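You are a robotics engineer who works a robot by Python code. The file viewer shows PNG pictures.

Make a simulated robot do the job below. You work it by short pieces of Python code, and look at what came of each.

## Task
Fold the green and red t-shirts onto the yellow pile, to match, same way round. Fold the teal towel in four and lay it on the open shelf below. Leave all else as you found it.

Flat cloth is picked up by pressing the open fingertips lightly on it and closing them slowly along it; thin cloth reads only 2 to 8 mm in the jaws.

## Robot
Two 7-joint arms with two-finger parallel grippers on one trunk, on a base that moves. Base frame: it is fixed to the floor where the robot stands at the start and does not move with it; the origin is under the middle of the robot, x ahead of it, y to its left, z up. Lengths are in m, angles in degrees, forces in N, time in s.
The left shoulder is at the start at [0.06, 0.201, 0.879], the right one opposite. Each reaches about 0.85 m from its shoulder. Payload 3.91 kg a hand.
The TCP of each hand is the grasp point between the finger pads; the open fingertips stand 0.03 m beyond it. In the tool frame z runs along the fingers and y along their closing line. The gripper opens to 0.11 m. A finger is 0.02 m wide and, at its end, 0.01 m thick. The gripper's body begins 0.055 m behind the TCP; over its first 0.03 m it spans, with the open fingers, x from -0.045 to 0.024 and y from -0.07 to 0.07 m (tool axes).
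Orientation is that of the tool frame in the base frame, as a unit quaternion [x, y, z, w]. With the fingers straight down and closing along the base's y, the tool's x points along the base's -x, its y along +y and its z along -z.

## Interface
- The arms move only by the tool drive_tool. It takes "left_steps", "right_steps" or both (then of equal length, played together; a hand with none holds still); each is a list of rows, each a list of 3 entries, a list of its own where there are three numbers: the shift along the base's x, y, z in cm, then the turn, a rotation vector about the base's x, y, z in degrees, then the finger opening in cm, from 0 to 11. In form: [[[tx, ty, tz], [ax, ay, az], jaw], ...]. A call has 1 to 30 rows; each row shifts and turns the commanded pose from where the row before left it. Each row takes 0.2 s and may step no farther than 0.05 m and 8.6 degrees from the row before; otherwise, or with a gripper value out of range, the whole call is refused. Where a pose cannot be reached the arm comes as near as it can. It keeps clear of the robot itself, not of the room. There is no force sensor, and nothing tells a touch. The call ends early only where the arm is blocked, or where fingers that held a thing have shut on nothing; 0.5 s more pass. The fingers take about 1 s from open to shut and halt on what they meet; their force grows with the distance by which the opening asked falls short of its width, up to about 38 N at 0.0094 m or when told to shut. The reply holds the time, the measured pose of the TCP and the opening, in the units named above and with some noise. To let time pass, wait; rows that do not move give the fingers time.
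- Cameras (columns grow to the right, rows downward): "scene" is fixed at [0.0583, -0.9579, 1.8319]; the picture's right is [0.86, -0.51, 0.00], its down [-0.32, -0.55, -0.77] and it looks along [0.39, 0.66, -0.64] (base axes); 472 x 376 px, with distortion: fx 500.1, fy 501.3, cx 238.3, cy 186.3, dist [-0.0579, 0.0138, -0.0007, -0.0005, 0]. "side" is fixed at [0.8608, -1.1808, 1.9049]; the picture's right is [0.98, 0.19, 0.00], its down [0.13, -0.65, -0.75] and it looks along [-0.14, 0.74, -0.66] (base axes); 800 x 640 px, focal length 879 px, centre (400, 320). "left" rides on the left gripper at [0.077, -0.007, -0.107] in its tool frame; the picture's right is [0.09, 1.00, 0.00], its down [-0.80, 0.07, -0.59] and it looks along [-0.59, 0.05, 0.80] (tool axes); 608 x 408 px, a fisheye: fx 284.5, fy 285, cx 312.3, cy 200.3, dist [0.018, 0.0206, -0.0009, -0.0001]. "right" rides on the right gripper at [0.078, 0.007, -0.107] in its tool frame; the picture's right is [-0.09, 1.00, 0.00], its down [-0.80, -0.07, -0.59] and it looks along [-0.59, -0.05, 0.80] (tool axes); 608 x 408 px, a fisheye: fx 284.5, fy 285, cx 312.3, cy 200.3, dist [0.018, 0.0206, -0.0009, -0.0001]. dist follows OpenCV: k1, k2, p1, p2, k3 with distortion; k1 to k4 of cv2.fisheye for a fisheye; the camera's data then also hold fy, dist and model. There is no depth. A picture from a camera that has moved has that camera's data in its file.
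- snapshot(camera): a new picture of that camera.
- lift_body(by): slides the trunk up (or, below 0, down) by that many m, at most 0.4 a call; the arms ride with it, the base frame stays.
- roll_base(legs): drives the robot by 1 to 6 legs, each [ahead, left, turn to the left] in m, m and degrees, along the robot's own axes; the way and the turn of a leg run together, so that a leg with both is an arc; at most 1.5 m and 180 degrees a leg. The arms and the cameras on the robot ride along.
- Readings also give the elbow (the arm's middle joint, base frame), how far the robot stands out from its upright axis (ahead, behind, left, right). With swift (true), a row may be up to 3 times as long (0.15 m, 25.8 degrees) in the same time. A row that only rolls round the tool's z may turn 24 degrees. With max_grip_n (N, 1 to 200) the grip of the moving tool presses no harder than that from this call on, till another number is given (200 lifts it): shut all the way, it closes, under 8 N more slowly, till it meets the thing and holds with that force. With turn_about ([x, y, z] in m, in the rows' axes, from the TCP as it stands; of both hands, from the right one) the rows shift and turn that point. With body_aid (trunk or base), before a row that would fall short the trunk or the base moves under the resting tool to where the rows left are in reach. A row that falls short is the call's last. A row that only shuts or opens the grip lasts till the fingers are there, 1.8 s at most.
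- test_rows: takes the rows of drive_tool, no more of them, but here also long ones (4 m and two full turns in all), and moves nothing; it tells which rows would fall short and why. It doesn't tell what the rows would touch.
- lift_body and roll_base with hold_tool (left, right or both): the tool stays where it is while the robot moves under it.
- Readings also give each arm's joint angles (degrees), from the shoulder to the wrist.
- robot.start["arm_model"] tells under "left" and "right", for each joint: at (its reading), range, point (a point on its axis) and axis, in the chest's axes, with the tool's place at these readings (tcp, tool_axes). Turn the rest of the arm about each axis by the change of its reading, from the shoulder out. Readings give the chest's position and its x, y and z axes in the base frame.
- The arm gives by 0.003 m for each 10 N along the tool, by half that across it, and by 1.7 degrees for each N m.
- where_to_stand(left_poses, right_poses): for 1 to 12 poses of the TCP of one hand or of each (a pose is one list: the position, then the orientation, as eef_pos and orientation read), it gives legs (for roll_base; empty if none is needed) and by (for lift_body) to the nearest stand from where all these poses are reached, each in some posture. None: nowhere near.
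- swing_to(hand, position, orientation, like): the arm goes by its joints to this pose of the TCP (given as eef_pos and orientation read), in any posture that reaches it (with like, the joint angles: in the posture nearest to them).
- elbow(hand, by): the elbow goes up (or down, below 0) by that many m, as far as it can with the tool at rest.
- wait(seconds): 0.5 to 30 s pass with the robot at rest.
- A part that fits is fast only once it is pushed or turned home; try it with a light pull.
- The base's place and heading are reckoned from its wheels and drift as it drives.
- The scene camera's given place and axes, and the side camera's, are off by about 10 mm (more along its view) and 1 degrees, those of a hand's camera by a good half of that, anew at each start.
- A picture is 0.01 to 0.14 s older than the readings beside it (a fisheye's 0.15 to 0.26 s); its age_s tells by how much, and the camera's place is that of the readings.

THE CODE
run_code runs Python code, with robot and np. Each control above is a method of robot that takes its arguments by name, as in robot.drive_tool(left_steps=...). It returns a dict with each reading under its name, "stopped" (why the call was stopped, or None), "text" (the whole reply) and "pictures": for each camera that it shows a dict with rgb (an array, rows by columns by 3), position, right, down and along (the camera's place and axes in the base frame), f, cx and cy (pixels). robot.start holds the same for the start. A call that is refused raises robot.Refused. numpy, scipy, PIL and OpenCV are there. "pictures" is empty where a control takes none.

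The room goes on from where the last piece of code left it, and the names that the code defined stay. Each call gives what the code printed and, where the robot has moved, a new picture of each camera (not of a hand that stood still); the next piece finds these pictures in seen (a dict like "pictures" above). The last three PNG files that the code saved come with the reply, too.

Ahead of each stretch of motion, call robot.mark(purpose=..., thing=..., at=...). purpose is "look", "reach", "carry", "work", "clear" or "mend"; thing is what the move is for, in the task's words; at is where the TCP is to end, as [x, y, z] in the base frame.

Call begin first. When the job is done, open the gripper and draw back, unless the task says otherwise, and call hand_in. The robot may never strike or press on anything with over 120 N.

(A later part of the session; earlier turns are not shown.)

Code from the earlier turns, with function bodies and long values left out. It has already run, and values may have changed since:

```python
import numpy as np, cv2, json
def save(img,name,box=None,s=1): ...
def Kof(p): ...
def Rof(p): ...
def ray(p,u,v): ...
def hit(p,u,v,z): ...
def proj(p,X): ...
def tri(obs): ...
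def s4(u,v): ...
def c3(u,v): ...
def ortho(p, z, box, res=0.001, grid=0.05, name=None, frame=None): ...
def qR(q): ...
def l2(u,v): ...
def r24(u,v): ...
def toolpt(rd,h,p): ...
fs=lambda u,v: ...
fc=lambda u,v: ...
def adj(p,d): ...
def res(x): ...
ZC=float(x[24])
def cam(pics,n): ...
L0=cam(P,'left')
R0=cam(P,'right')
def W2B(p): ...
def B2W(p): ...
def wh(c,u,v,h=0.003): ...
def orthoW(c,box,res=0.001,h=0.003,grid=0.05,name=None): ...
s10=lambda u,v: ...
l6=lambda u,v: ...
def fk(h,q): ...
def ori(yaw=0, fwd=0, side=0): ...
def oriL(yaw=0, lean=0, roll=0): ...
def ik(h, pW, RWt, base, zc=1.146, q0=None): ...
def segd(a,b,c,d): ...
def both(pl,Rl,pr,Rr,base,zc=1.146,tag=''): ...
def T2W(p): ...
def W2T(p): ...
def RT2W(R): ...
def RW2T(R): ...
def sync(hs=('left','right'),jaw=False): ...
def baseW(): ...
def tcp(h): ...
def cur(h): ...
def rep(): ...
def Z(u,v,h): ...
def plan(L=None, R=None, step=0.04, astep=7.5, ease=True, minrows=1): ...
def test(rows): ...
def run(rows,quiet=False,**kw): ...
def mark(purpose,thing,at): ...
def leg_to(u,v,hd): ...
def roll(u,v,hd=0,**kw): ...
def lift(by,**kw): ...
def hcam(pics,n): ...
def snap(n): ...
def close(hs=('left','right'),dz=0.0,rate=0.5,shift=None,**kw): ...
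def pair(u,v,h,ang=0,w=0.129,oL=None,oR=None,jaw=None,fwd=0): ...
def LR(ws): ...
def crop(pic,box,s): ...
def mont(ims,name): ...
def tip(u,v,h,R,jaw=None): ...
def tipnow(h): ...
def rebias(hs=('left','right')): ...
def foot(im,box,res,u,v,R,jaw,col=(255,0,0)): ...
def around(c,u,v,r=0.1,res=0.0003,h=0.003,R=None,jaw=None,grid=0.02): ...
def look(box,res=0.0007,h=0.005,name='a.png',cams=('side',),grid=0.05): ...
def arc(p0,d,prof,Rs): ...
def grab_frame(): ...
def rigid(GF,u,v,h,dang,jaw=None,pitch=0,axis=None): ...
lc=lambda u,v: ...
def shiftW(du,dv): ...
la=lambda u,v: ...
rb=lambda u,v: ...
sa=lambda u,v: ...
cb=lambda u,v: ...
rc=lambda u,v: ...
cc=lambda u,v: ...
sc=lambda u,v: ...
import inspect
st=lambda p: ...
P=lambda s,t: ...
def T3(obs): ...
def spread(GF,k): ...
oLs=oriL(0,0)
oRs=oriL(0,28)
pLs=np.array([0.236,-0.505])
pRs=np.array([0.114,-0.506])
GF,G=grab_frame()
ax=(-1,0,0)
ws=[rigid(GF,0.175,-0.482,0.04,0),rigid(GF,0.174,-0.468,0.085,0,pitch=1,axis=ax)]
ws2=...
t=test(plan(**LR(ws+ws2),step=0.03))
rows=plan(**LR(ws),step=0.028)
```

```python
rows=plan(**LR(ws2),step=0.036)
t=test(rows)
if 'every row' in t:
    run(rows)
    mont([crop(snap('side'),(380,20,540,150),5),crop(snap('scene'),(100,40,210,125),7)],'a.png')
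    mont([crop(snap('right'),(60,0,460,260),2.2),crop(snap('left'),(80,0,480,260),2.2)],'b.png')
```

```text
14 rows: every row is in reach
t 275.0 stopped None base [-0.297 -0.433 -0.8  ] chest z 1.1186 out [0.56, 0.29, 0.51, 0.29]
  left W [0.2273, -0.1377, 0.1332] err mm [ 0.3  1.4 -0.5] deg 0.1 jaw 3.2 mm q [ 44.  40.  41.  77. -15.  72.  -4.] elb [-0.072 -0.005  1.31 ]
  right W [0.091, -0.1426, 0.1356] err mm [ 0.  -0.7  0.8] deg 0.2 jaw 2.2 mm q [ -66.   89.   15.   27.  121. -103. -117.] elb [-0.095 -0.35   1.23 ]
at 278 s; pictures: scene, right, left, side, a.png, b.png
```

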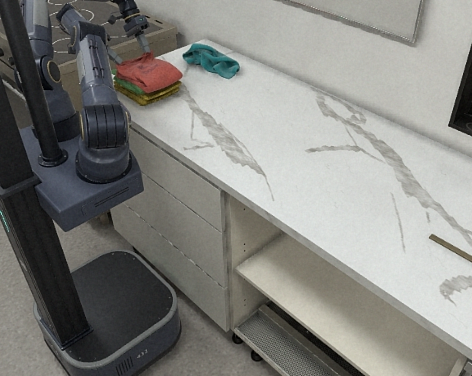

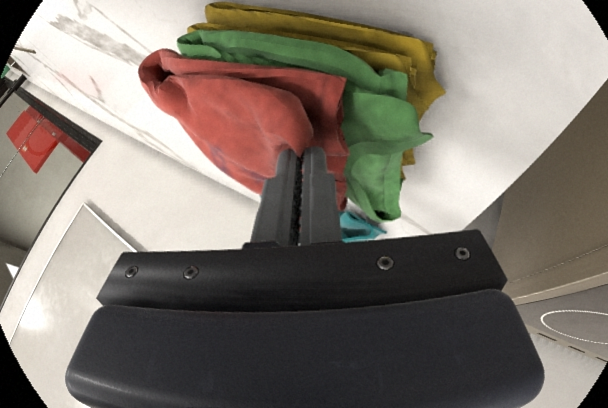

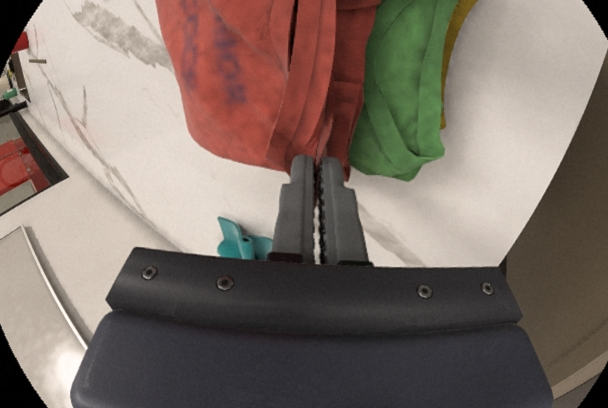

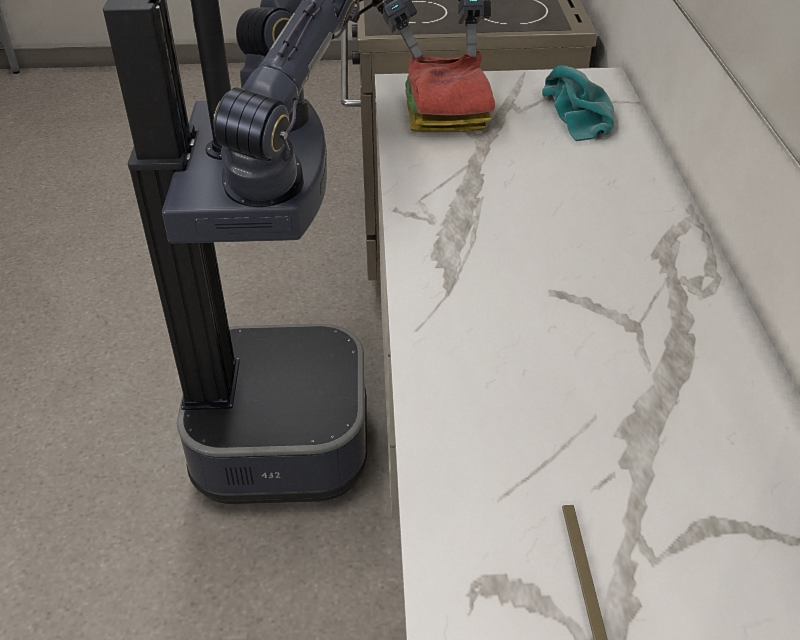

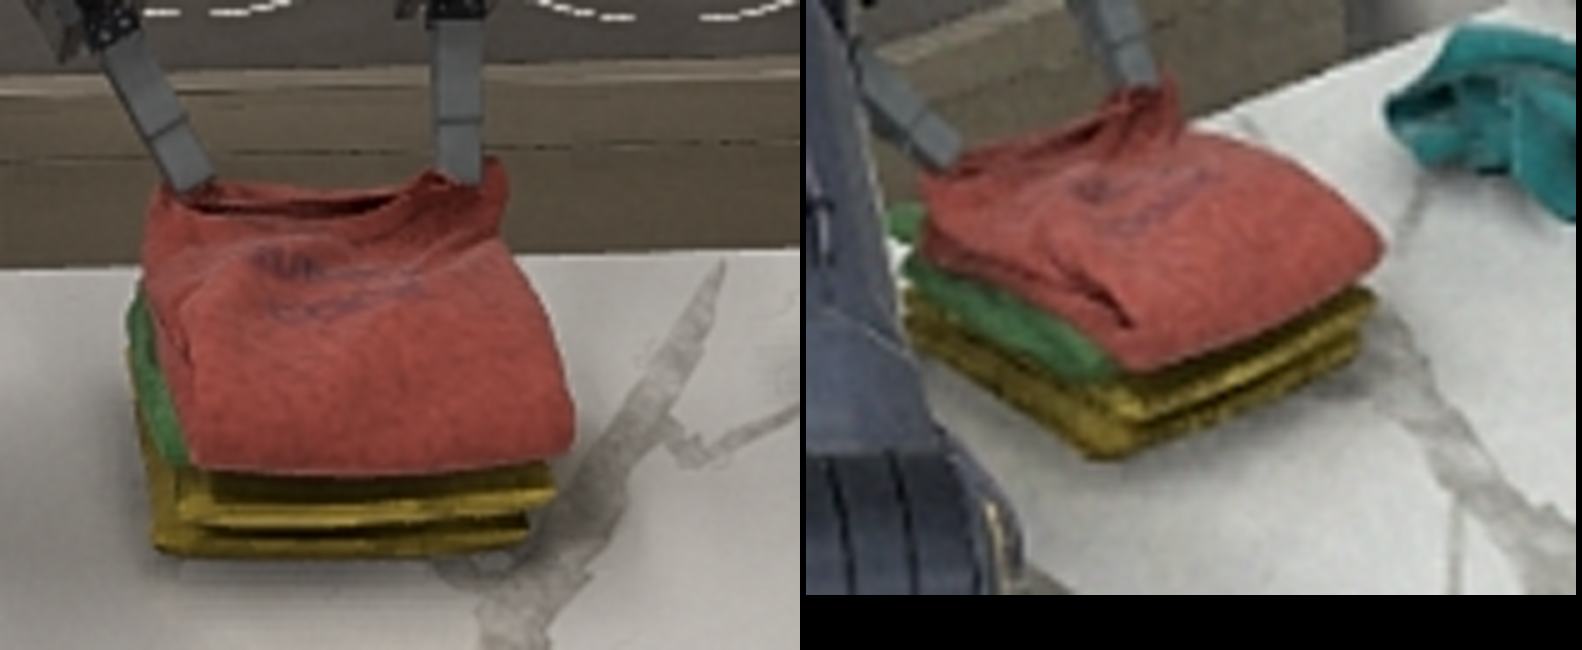

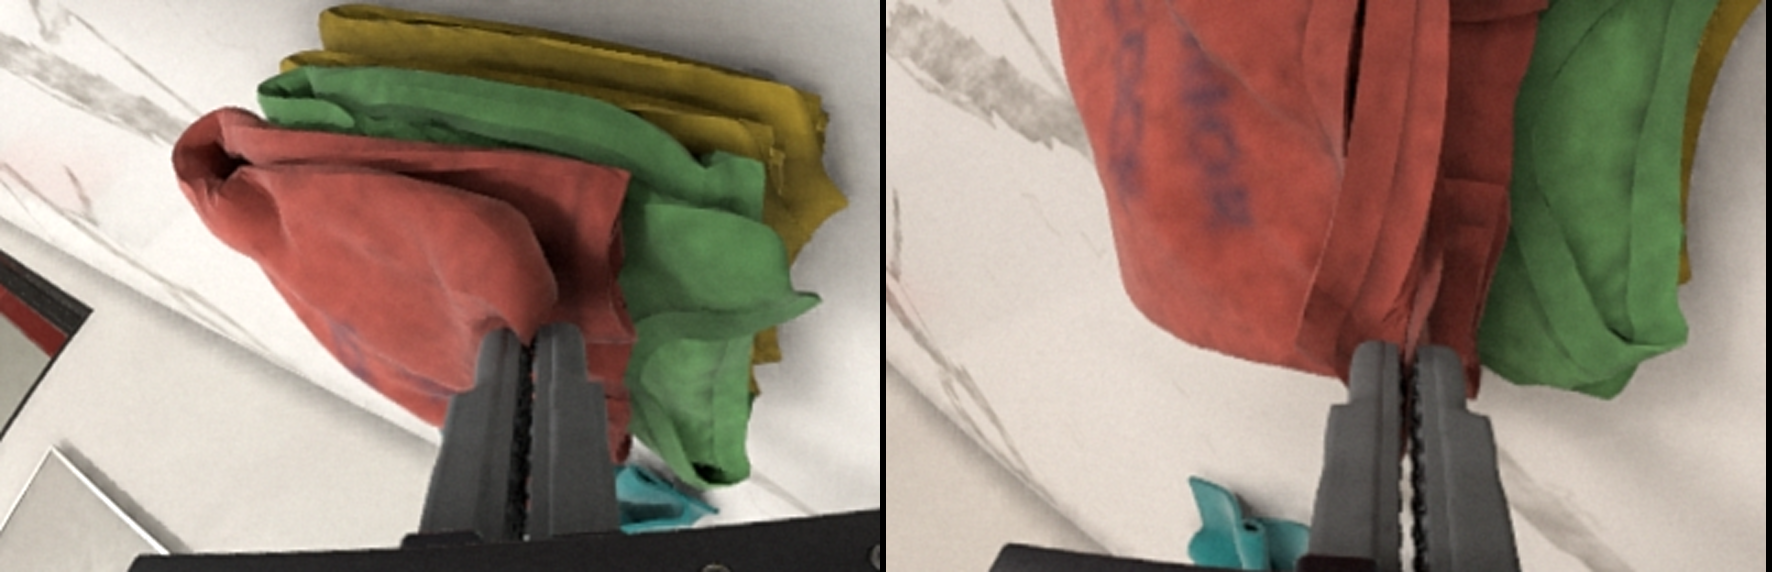

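```python
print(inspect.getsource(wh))
R1=snap('right');L1=snap('left');S1=snap('side');C1=snap('scene')
def onU(c,px,py,u):
    a=wh(c,px,py,0.0); b=wh(c,px,py,0.05); k=(u-a[0])/(b[0]-a[0]); p=a+k*(b-a); return (p-[0,0,ZC]).round(3)
for nm,q in dict(red_hem=(627,172),red_crease=(175,150),red_crease_bot=(225,110),green_hem=(763,160),green_crease=(259,92),yel2_crease=(281,63),yel1_crease=(321,15),yel1_end=(820,97),yel2_end=(773,125),redtop=(240,250),redsh=(520,215)).items():
    print(nm,[onU(R1,60+q[0]/2.2,q[1]/2.2,u) for u in(0.082,0.095)])
print('crease near corner',T3([(S1,380+195/5,20+455/5),(C1,100+(1125-806)/7,40+365/7)]))
print('crease far corner',T3([(S1,380+573/5,20+440/5),(C1,100+(1382-806)/7,40+255/7)]))
print('print',T3([(S1,380+350/5,20+285/5),(C1,100+(1150-806)/7,40+195/7)]))
```

```text
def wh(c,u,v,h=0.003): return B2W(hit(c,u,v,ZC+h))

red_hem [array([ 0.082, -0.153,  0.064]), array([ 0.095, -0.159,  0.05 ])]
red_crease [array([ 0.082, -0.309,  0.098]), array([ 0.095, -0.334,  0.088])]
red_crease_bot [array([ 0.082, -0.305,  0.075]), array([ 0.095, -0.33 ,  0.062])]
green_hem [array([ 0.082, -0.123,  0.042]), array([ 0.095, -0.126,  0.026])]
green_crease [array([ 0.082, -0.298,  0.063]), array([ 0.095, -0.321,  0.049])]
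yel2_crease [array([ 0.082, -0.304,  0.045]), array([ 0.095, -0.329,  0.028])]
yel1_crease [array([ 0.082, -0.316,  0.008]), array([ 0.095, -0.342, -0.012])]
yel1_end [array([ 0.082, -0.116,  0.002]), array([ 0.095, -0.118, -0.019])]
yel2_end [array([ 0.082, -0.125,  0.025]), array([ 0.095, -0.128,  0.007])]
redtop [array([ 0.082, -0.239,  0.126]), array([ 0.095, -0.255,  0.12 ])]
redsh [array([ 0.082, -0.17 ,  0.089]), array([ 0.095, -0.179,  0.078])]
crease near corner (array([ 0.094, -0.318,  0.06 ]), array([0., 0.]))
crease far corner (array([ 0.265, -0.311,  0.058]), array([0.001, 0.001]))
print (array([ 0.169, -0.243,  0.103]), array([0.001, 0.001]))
at 282 s; pictures: none, as the robot has not moved
```

```python
ws2=[rigid(GF,0.164,-0.138,0.106,0,pitch=28,axis=ax),rigid(GF,0.162,-0.120,0.096,0,pitch=23,axis=ax)]
rows=plan(**LR(ws2),step=0.010,ease=False)
t=test(rows)
if 'every row' in t:
    run(rows)
    mont([crop(snap('side'),(380,20,540,150),5),crop(snap('scene'),(100,40,210,125),7)],'a.png')
    mont([crop(snap('right'),(60,0,460,260),2.2),crop(snap('left'),(80,0,480,260),2.2)],'b.png')
```

```text
4 rows: every row is in reach
t 283.3 stopped None base [-0.297 -0.433 -0.8  ] chest z 1.1179 out [0.56, 0.29, 0.5, 0.29]
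  left W [0.2234, -0.106, 0.122] err mm [0.4 1.8 0.4] deg 0.3 jaw 3.2 mm q [ 43.  39.  39.  77. -21.  72.  -3.] elb [-0.075 -0.008  1.315]
  right W [0.0865, -0.1105, 0.1233] err mm [-0.4 -0.4  0.8] deg 0.3 jaw 2.2 mm q [ -67.   92.   17.   20.  122.  -99. -114.] elb [-0.101 -0.341  1.213]
at 286 s; pictures: scene, right, left, side, a.png, b.png
```

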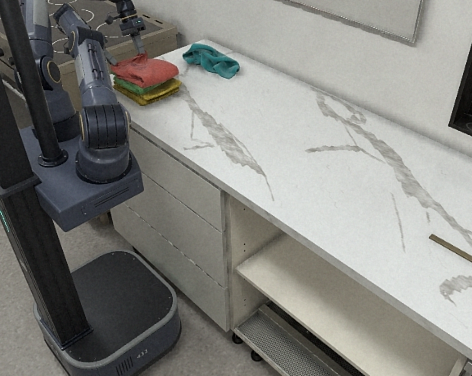

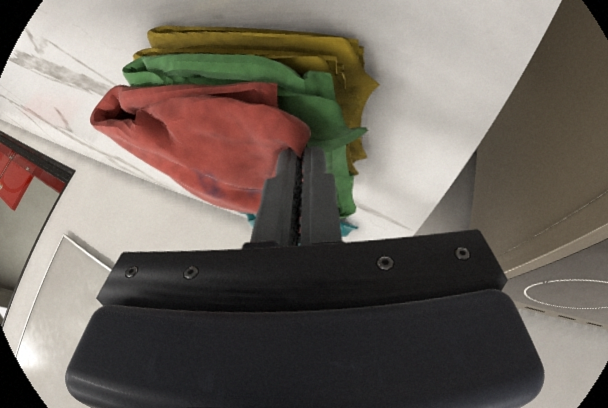

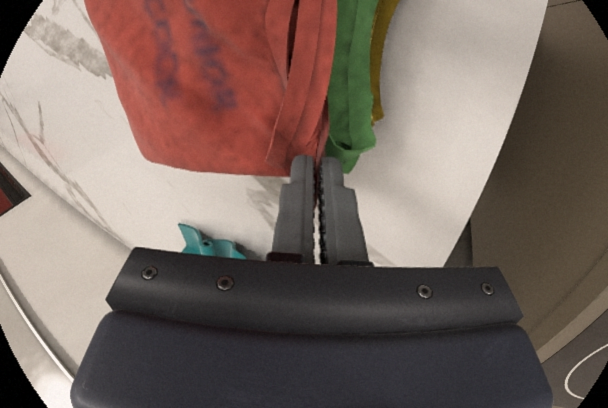

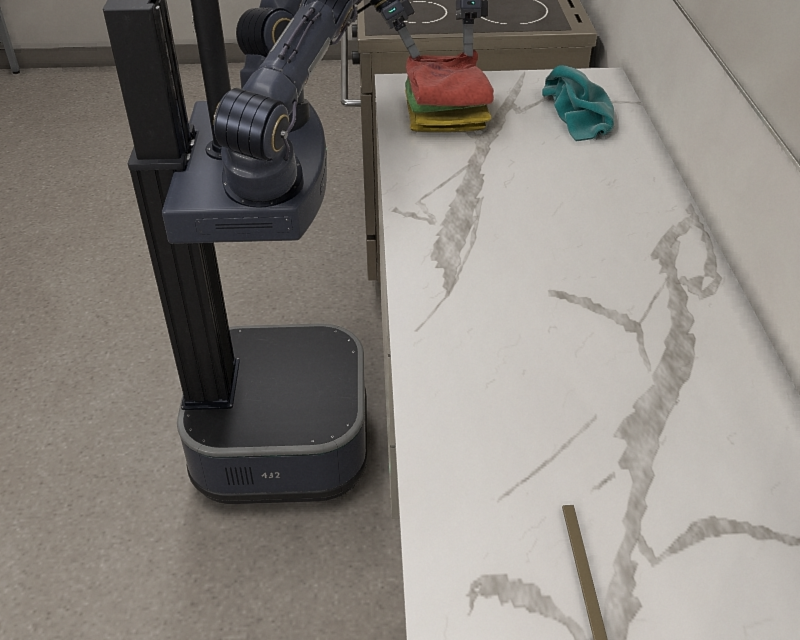

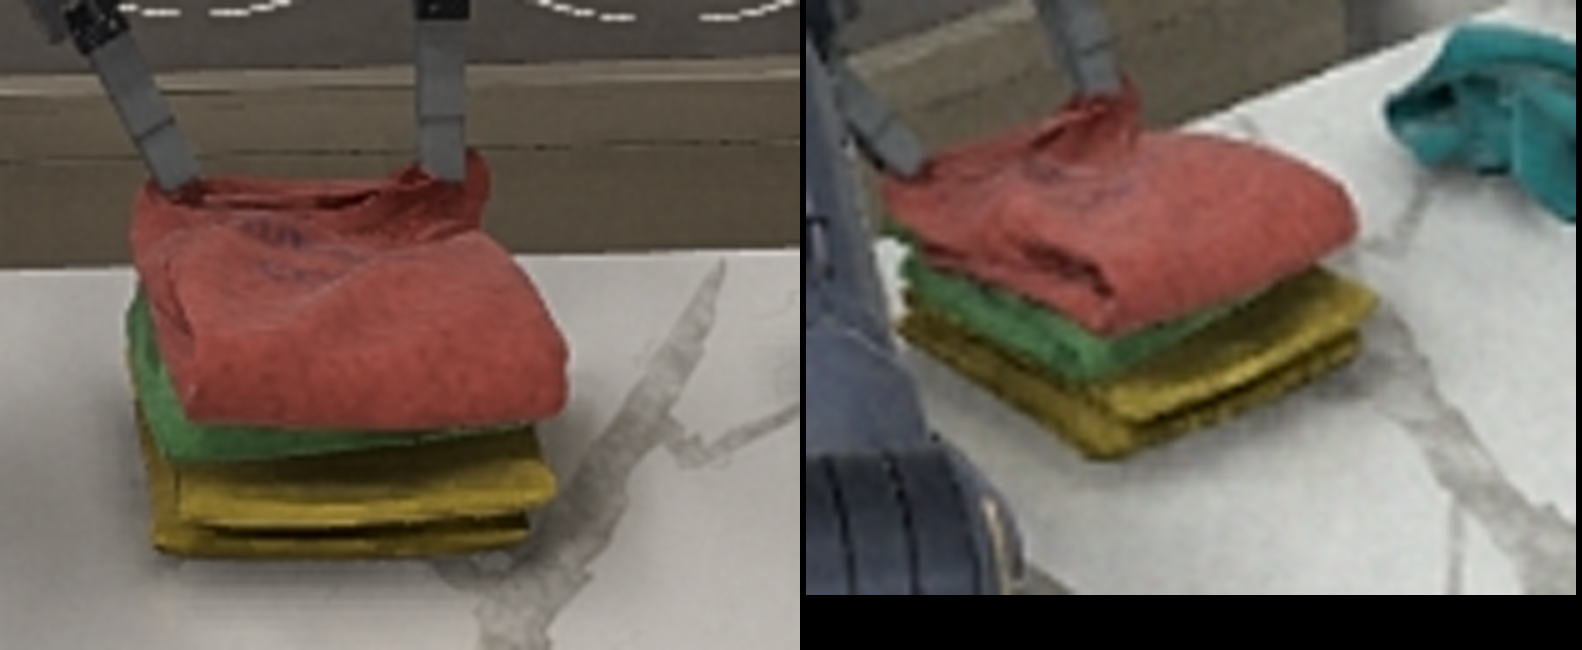

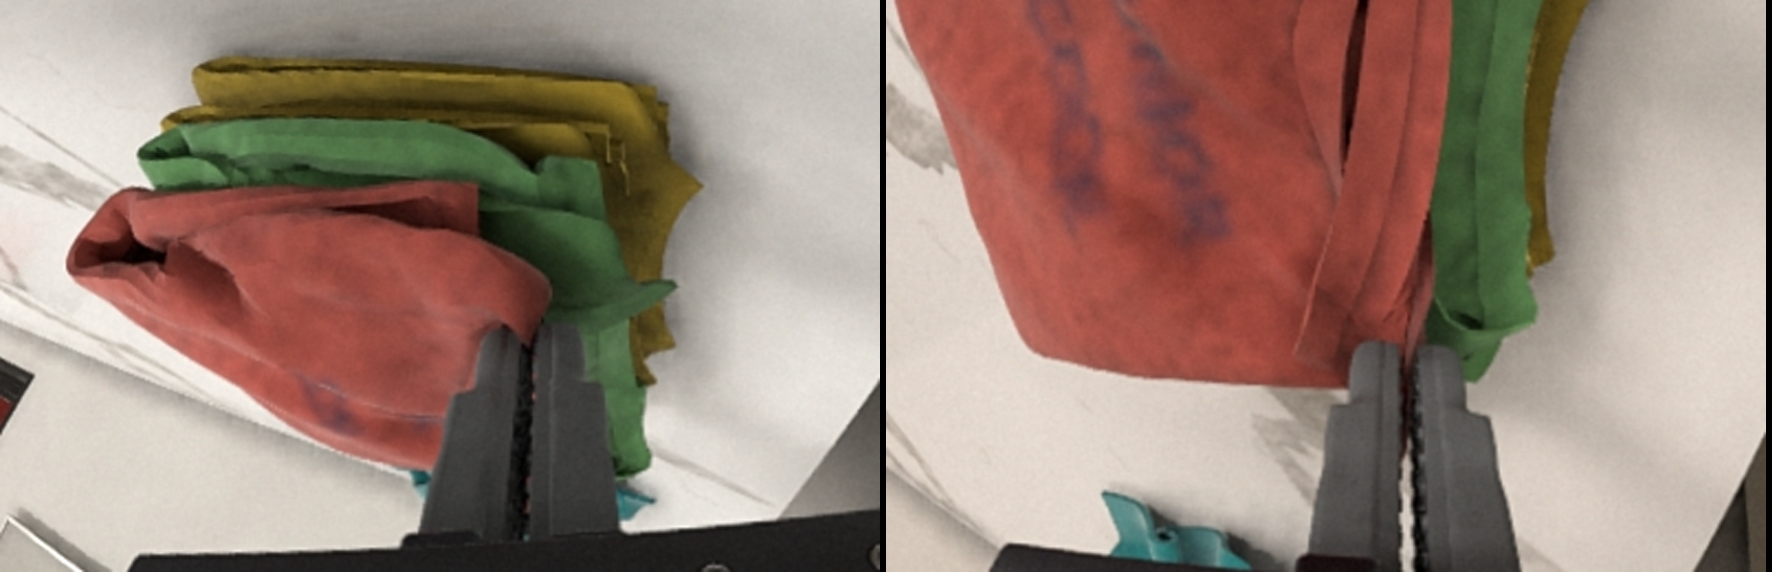

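```python
S1=snap('side');C1=snap('scene')
print('crease near corner',T3([(S1,380+190/5,20+420/5),(C1,100+(1105-806)/7,40+328/7)]))
print('crease far corner',T3([(S1,380+567/5,20+400/5),(C1,100+(1355-806)/7,40+225/7)]))
ws2=[rigid(GF,0.162,-0.119,0.094,0,0.9,pitch=22,axis=ax),rigid(GF,0.162,-0.114,0.094,0,1.8,pitch=20,axis=ax),rigid(GF,0.162,-0.092,0.099,0,1.8,pitch=12,axis=ax),rigid(GF,0.163,-0.075,0.12,0,1.8,pitch=5,axis=ax),
 [tip(0.24,-0.085,0.16,oriL(0,3,-2),2.5),tip(0.095,-0.11,0.16,oriL(0,28,0),2.5)],[tip(0.25,-0.14,0.185,oriL(0,3,0),3),tip(0.10,-0.22,0.18,oriL(0,22,0),3)]]
rows=plan(**LR(ws2),step=[0.005,0.006,0.015,0.02,0.035,0.04],ease=False)
t=test(rows); mark('clear','red t-shirt',ws2[-1][0][0])
if 'every row' in t:
    run(rows)
    mont([crop(snap('side'),(380,20,540,150),5),crop(snap('scene'),(100,40,210,125),7)],'a.png')
    look((0.02,0.32,-0.4,-0.02),0.0006,cams=('side','left','right'),h=0.09,name='b.png')
```

```text
crease near corner (array([ 0.093, -0.307,  0.074]), array([0.002, 0.002]))
crease far corner (array([ 0.264, -0.29 ,  0.067]), array([0., 0.]))
8 rows: every row is in reach
t 293.3 stopped None base [-0.297 -0.433 -0.8  ] chest z 1.1181 out [0.58, 0.29, 0.44, 0.3]
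  left W [0.2491, -0.1388, 0.2147] err mm [ 0.6  1.2 -0.3] deg 0.2 jaw 28.5 mm q [ 22.  32.  32.  73. -37.  80.  13.] elb [-0.067 -0.073  1.365]
  right W [0.0882, -0.2213, 0.2079] err mm [-0.5 -1.3  0. ] deg 0.4 jaw 30.9 mm q [-49.  52.  23.  75. 131. -72. -97.] elb [-0.06  -0.519  1.381]
at 293 s; pictures: scene, right, left, side, a.png, b.png
```

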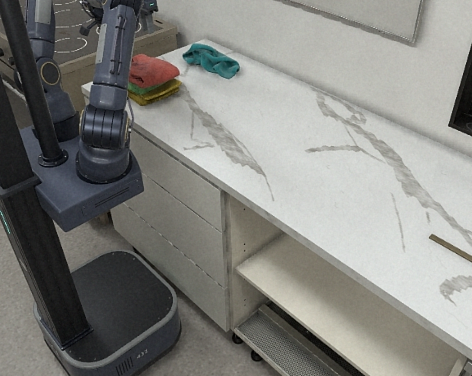

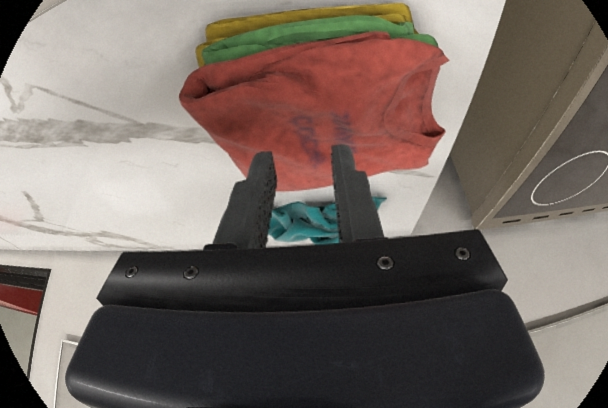

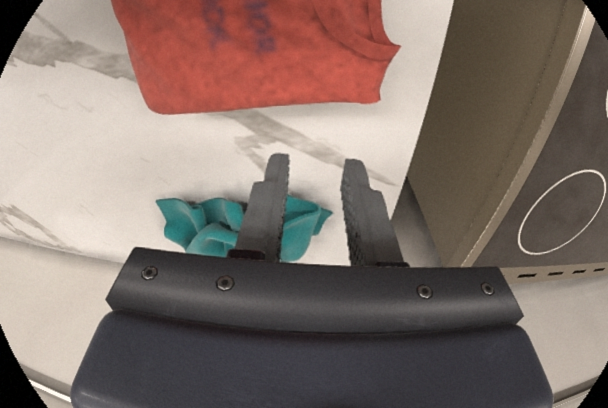

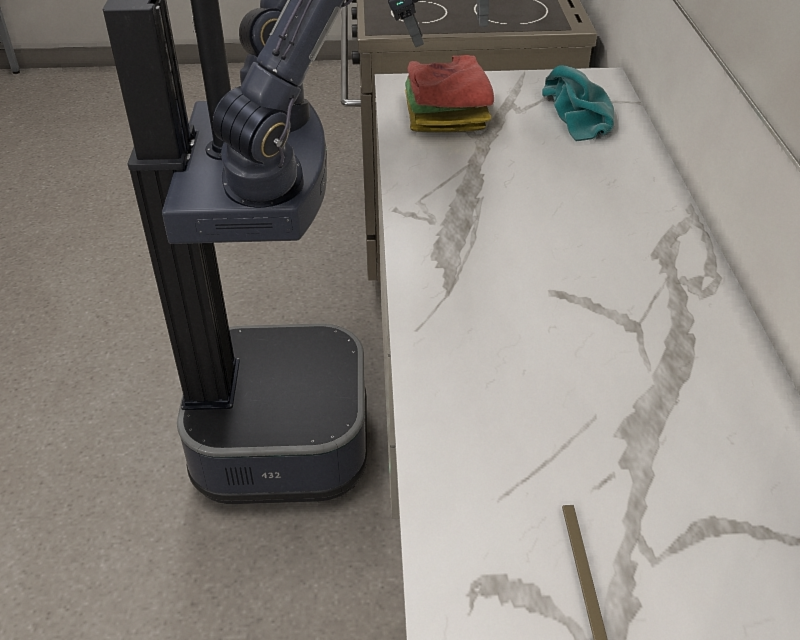

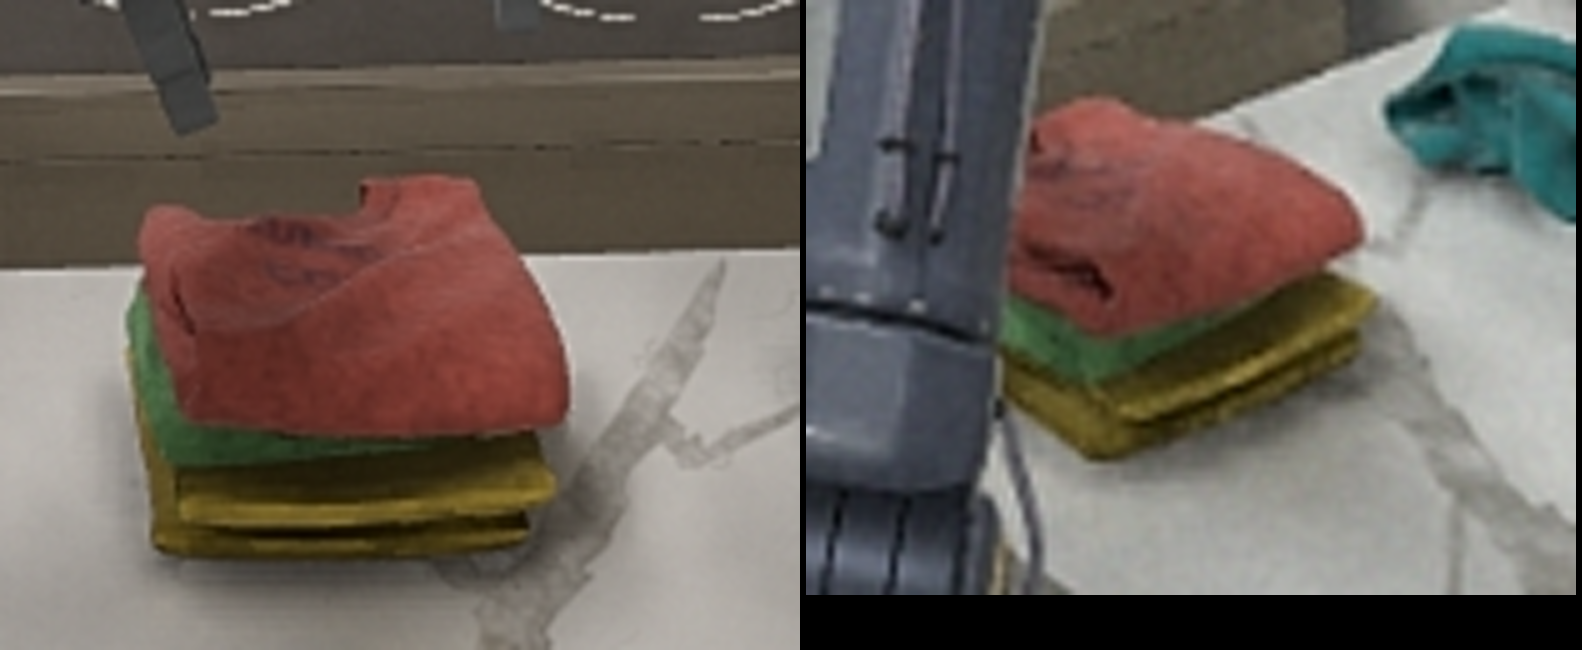

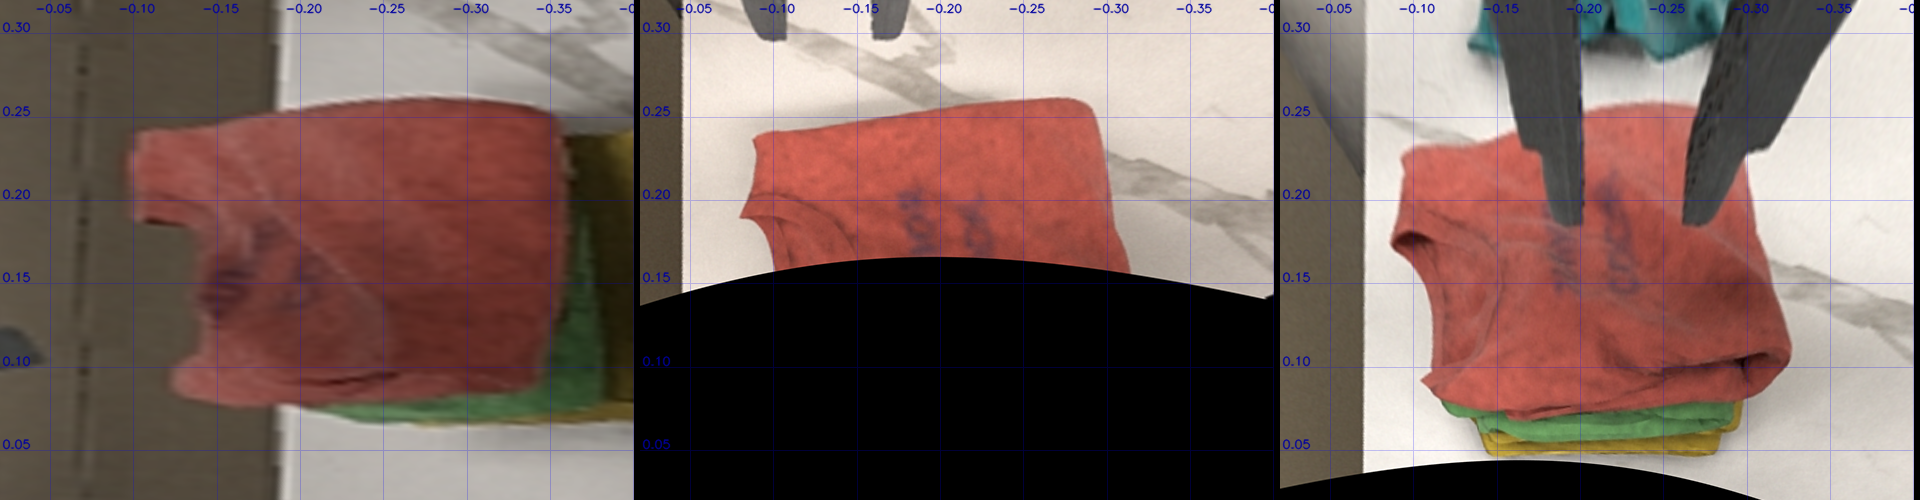

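```python
oa=oriL(0,0); ob=oriL(0,26)
Lw=[tip(0.236,-0.225,0.14,oa,4.2),tip(0.233,-0.245,0.10,oa,4.2),tip(0.233,-0.245,0.066,oa,4.2),tip(0.233,-0.245,0.064,oa,4.2),tip(0.235,-0.245,0.115,oa,4.2),tip(0.27,-0.25,0.17,oriL(0,8),4.2)]
Rw=[tip(0.112,-0.25,0.145,ob,4.2),tip(0.116,-0.255,0.108,ob,4.2),tip(0.116,-0.255,0.072,ob,4.2),tip(0.116,-0.255,0.070,ob,4.2),tip(0.114,-0.257,0.12,ob,4.2),tip(0.12,-0.33,0.17,oriL(0,22),4.2)]
rows=plan(L=Lw,R=Rw,step=[0.04,0.028,0.016,0.0015,0.03,0.04])
t=test(rows); mark('work','red t-shirt',Lw[2][0])
if 'every row' in t:
    run(rows)
    mont([crop(snap('side'),(380,20,540,150),5),crop(snap('scene'),(100,40,210,125),7)],'a.png')
    mont([crop(snap('right'),(200,0,600,260),2.2),crop(snap('left'),(80,0,480,260),2.2)],'b.png')
```

```text
13 rows: every row is in reach
t 296.9 stopped None base [-0.297 -0.433 -0.8  ] chest z 1.1184 out [0.6, 0.29, 0.41, 0.3]
  left W [0.2666, -0.2491, 0.1993] err mm [ 0.8  0.9 -0.5] deg 0.1 jaw 42.6 mm q [ 11.  36.  32.  78. -42.  74.  29.] elb [-0.037 -0.106  1.363]
  right W [0.1094, -0.3306, 0.1986] err mm [ 0.6 -0.6  0.7] deg 0.2 jaw 41.9 mm q [ -37.   39.   22.   94.  130.  -63. -100.] elb [-0.069 -0.606  1.409]
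at 297 s; pictures: scene, right, left, side, a.png, b.png
```

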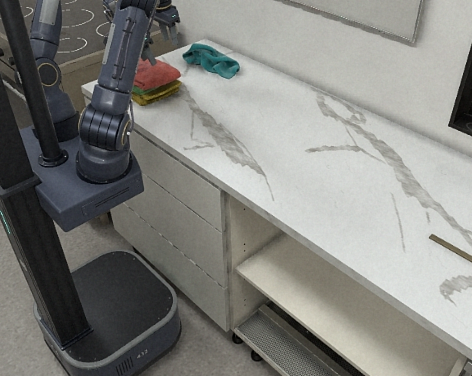

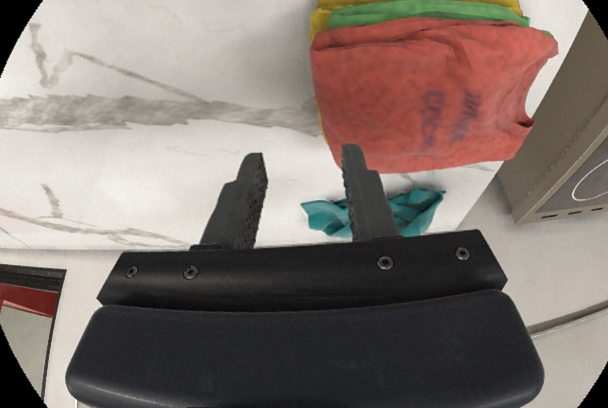

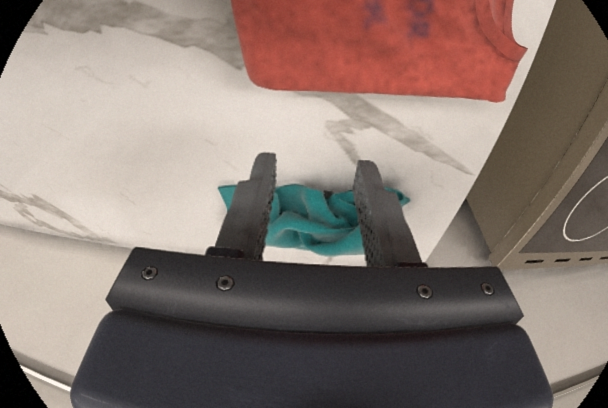

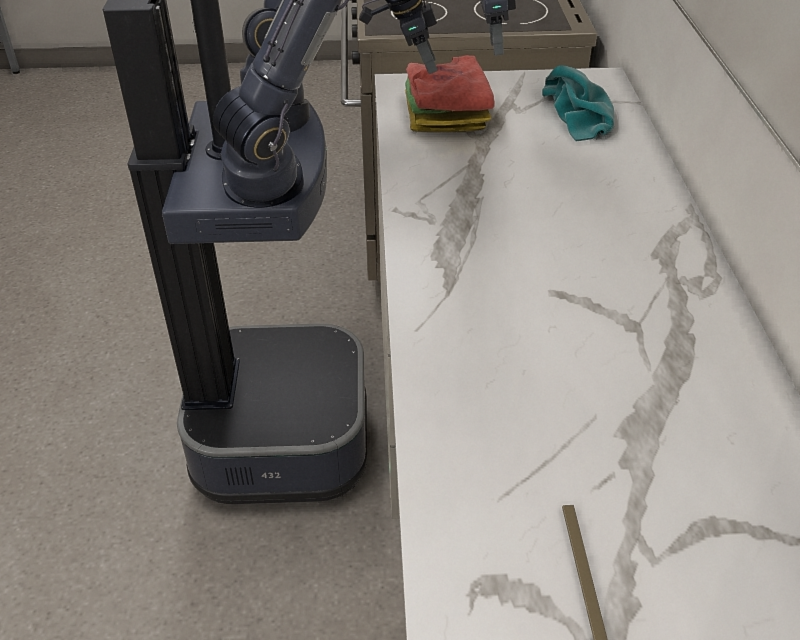

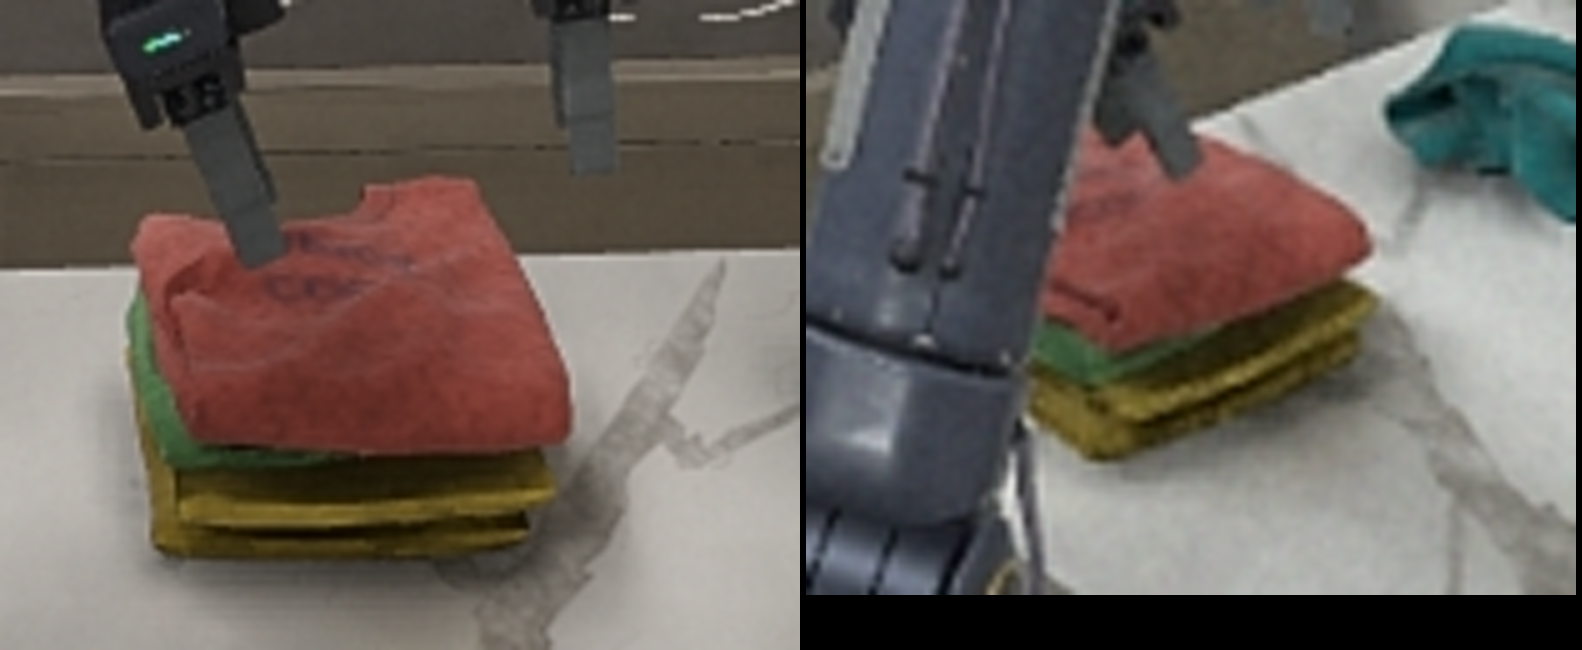

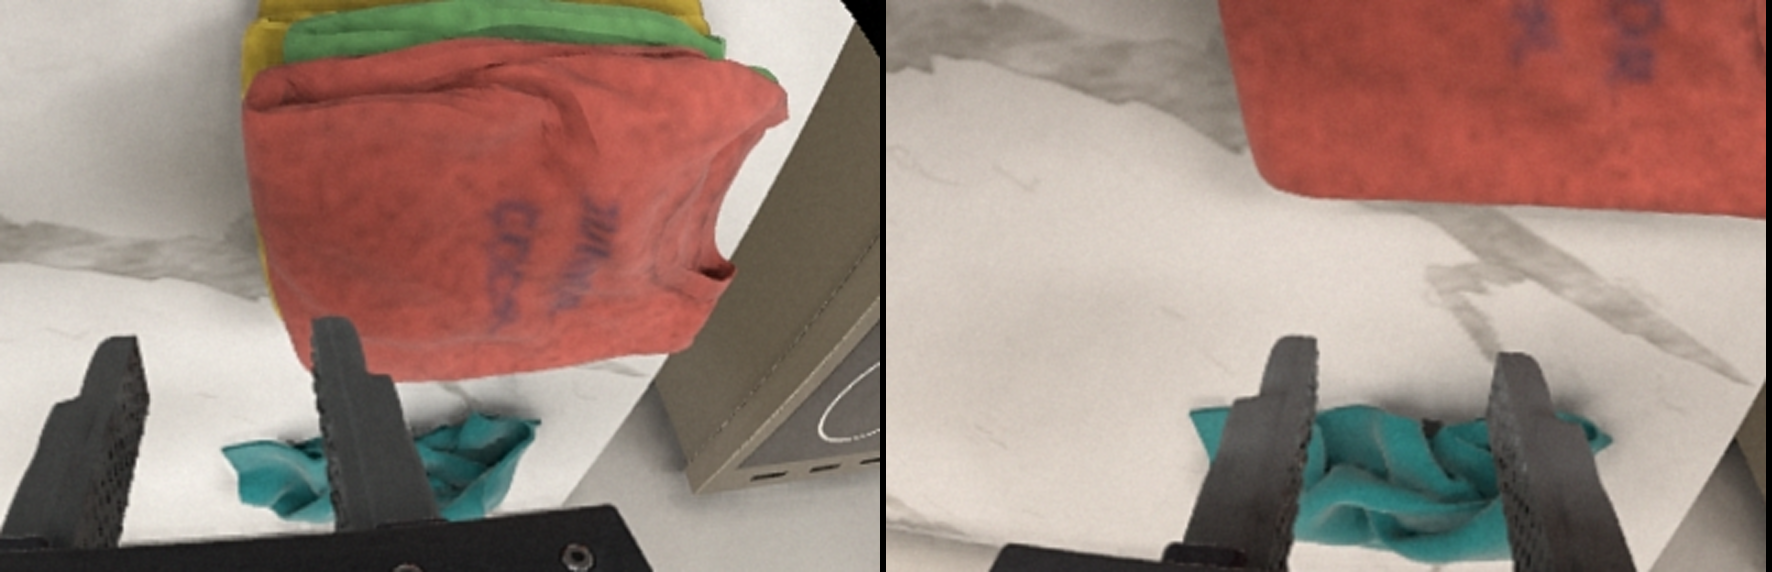

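```python
R1=snap('right');L1=snap('left');S1=snap('side');C1=snap('scene')
mont([crop(S1,(530,55,630,150),9),crop(C1,(175,35,248,88),12)],'a.png')
mont([crop(R1,(290,175,460,245),10)],'b.png')
mont([crop(L1,(205,170,425,265),8)],'c.png')
```

```text
at 297 s; pictures: a.png, b.png, c.png
```

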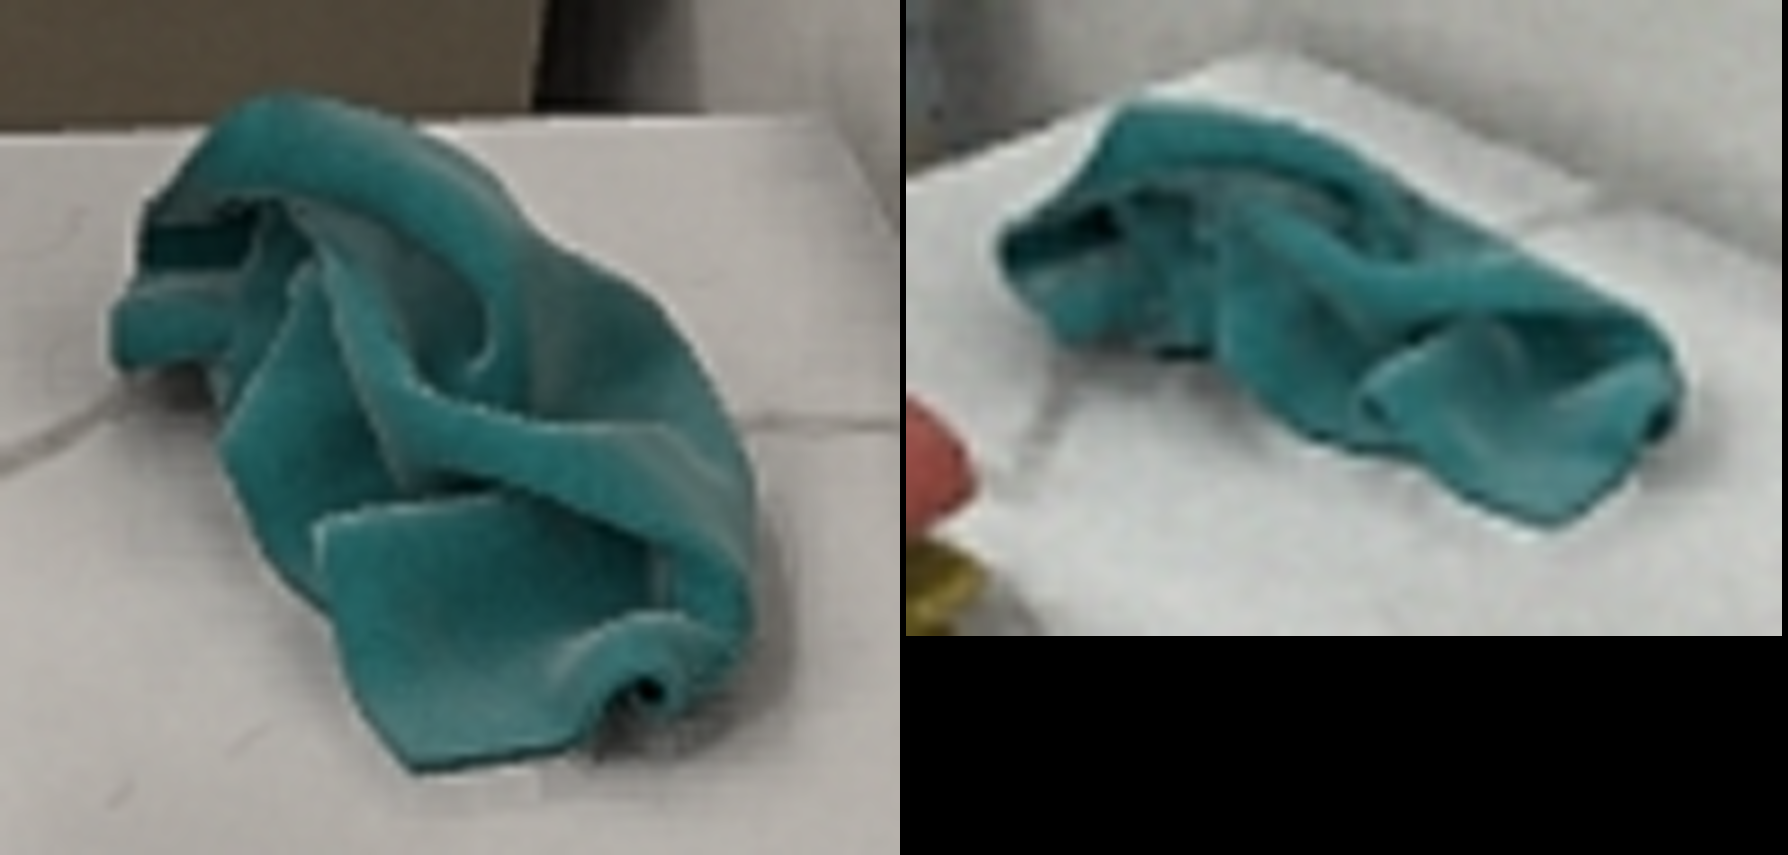

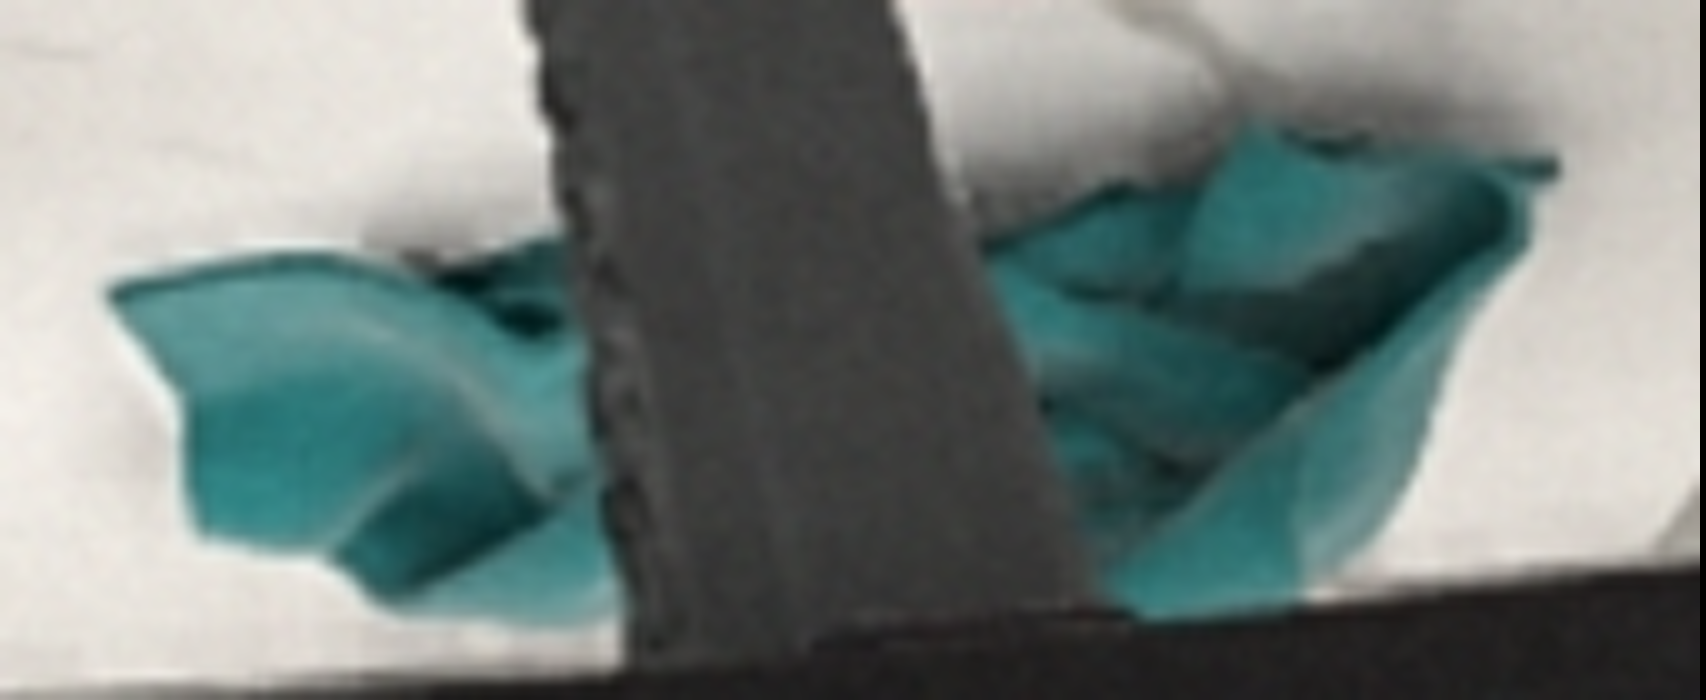

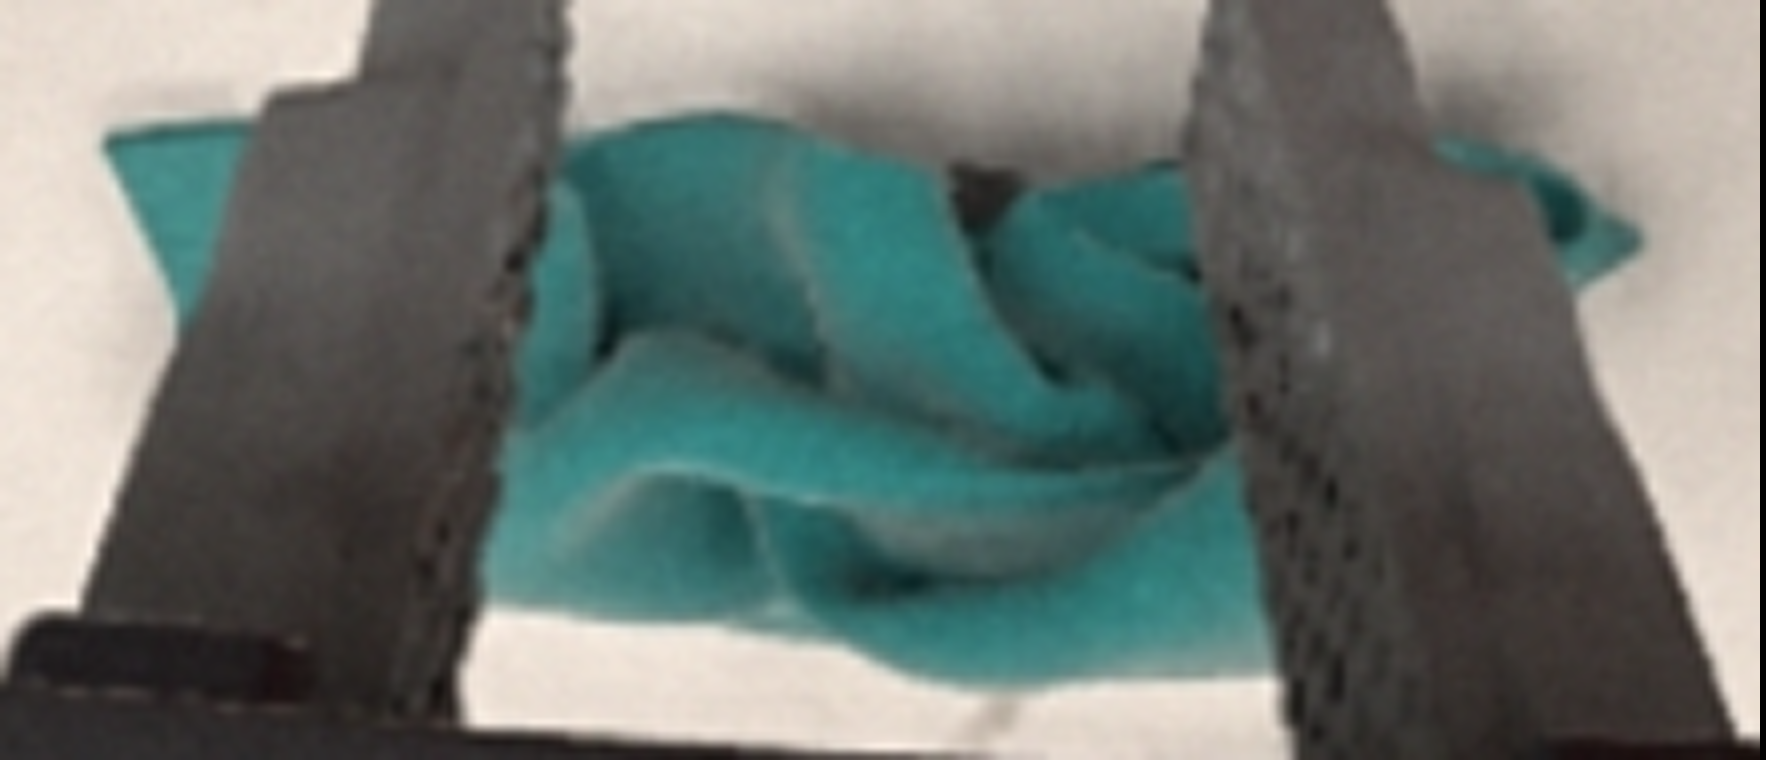

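```python
print('A',T3([(S1,575.8,140.6),(R1,300.8,204.3),(L1,218.1,187.5),(C1,229.1,78.8)]))
print('B',T3([(R1,446,191.8),(L1,410.3,200)]))
print('B0',wh(R1,446,191.8,0.004),wh(L1,410.3,200,0.004))
mont([orthoW(c,(0.36,0.64,-0.42,-0.0),0.0005,0.01,0.02) for c in (L1,R1)],'a.png')
mont([orthoW(c,(0.36,0.64,-0.42,-0.0),0.0005,0.01,0.02) for c in (S1,C1)],'b.png')
try:
    mont([crop(L0,(0,0,608,408),1.4),crop(R0,(0,0,608,408),1.4)],'c.png')
except Exception as ex: print(ex)
```

```text
A (array([ 0.445, -0.371,  0.004]), array([0.001, 0.001, 0.001, 0.001]))
B (array([ 0.439, -0.095,  0.004]), array([0.001, 0.001]))
B0 [ 0.439 -0.095  0.913] [ 0.439 -0.096  0.913]
at 297 s; pictures: a.png, b.png, c.png
```

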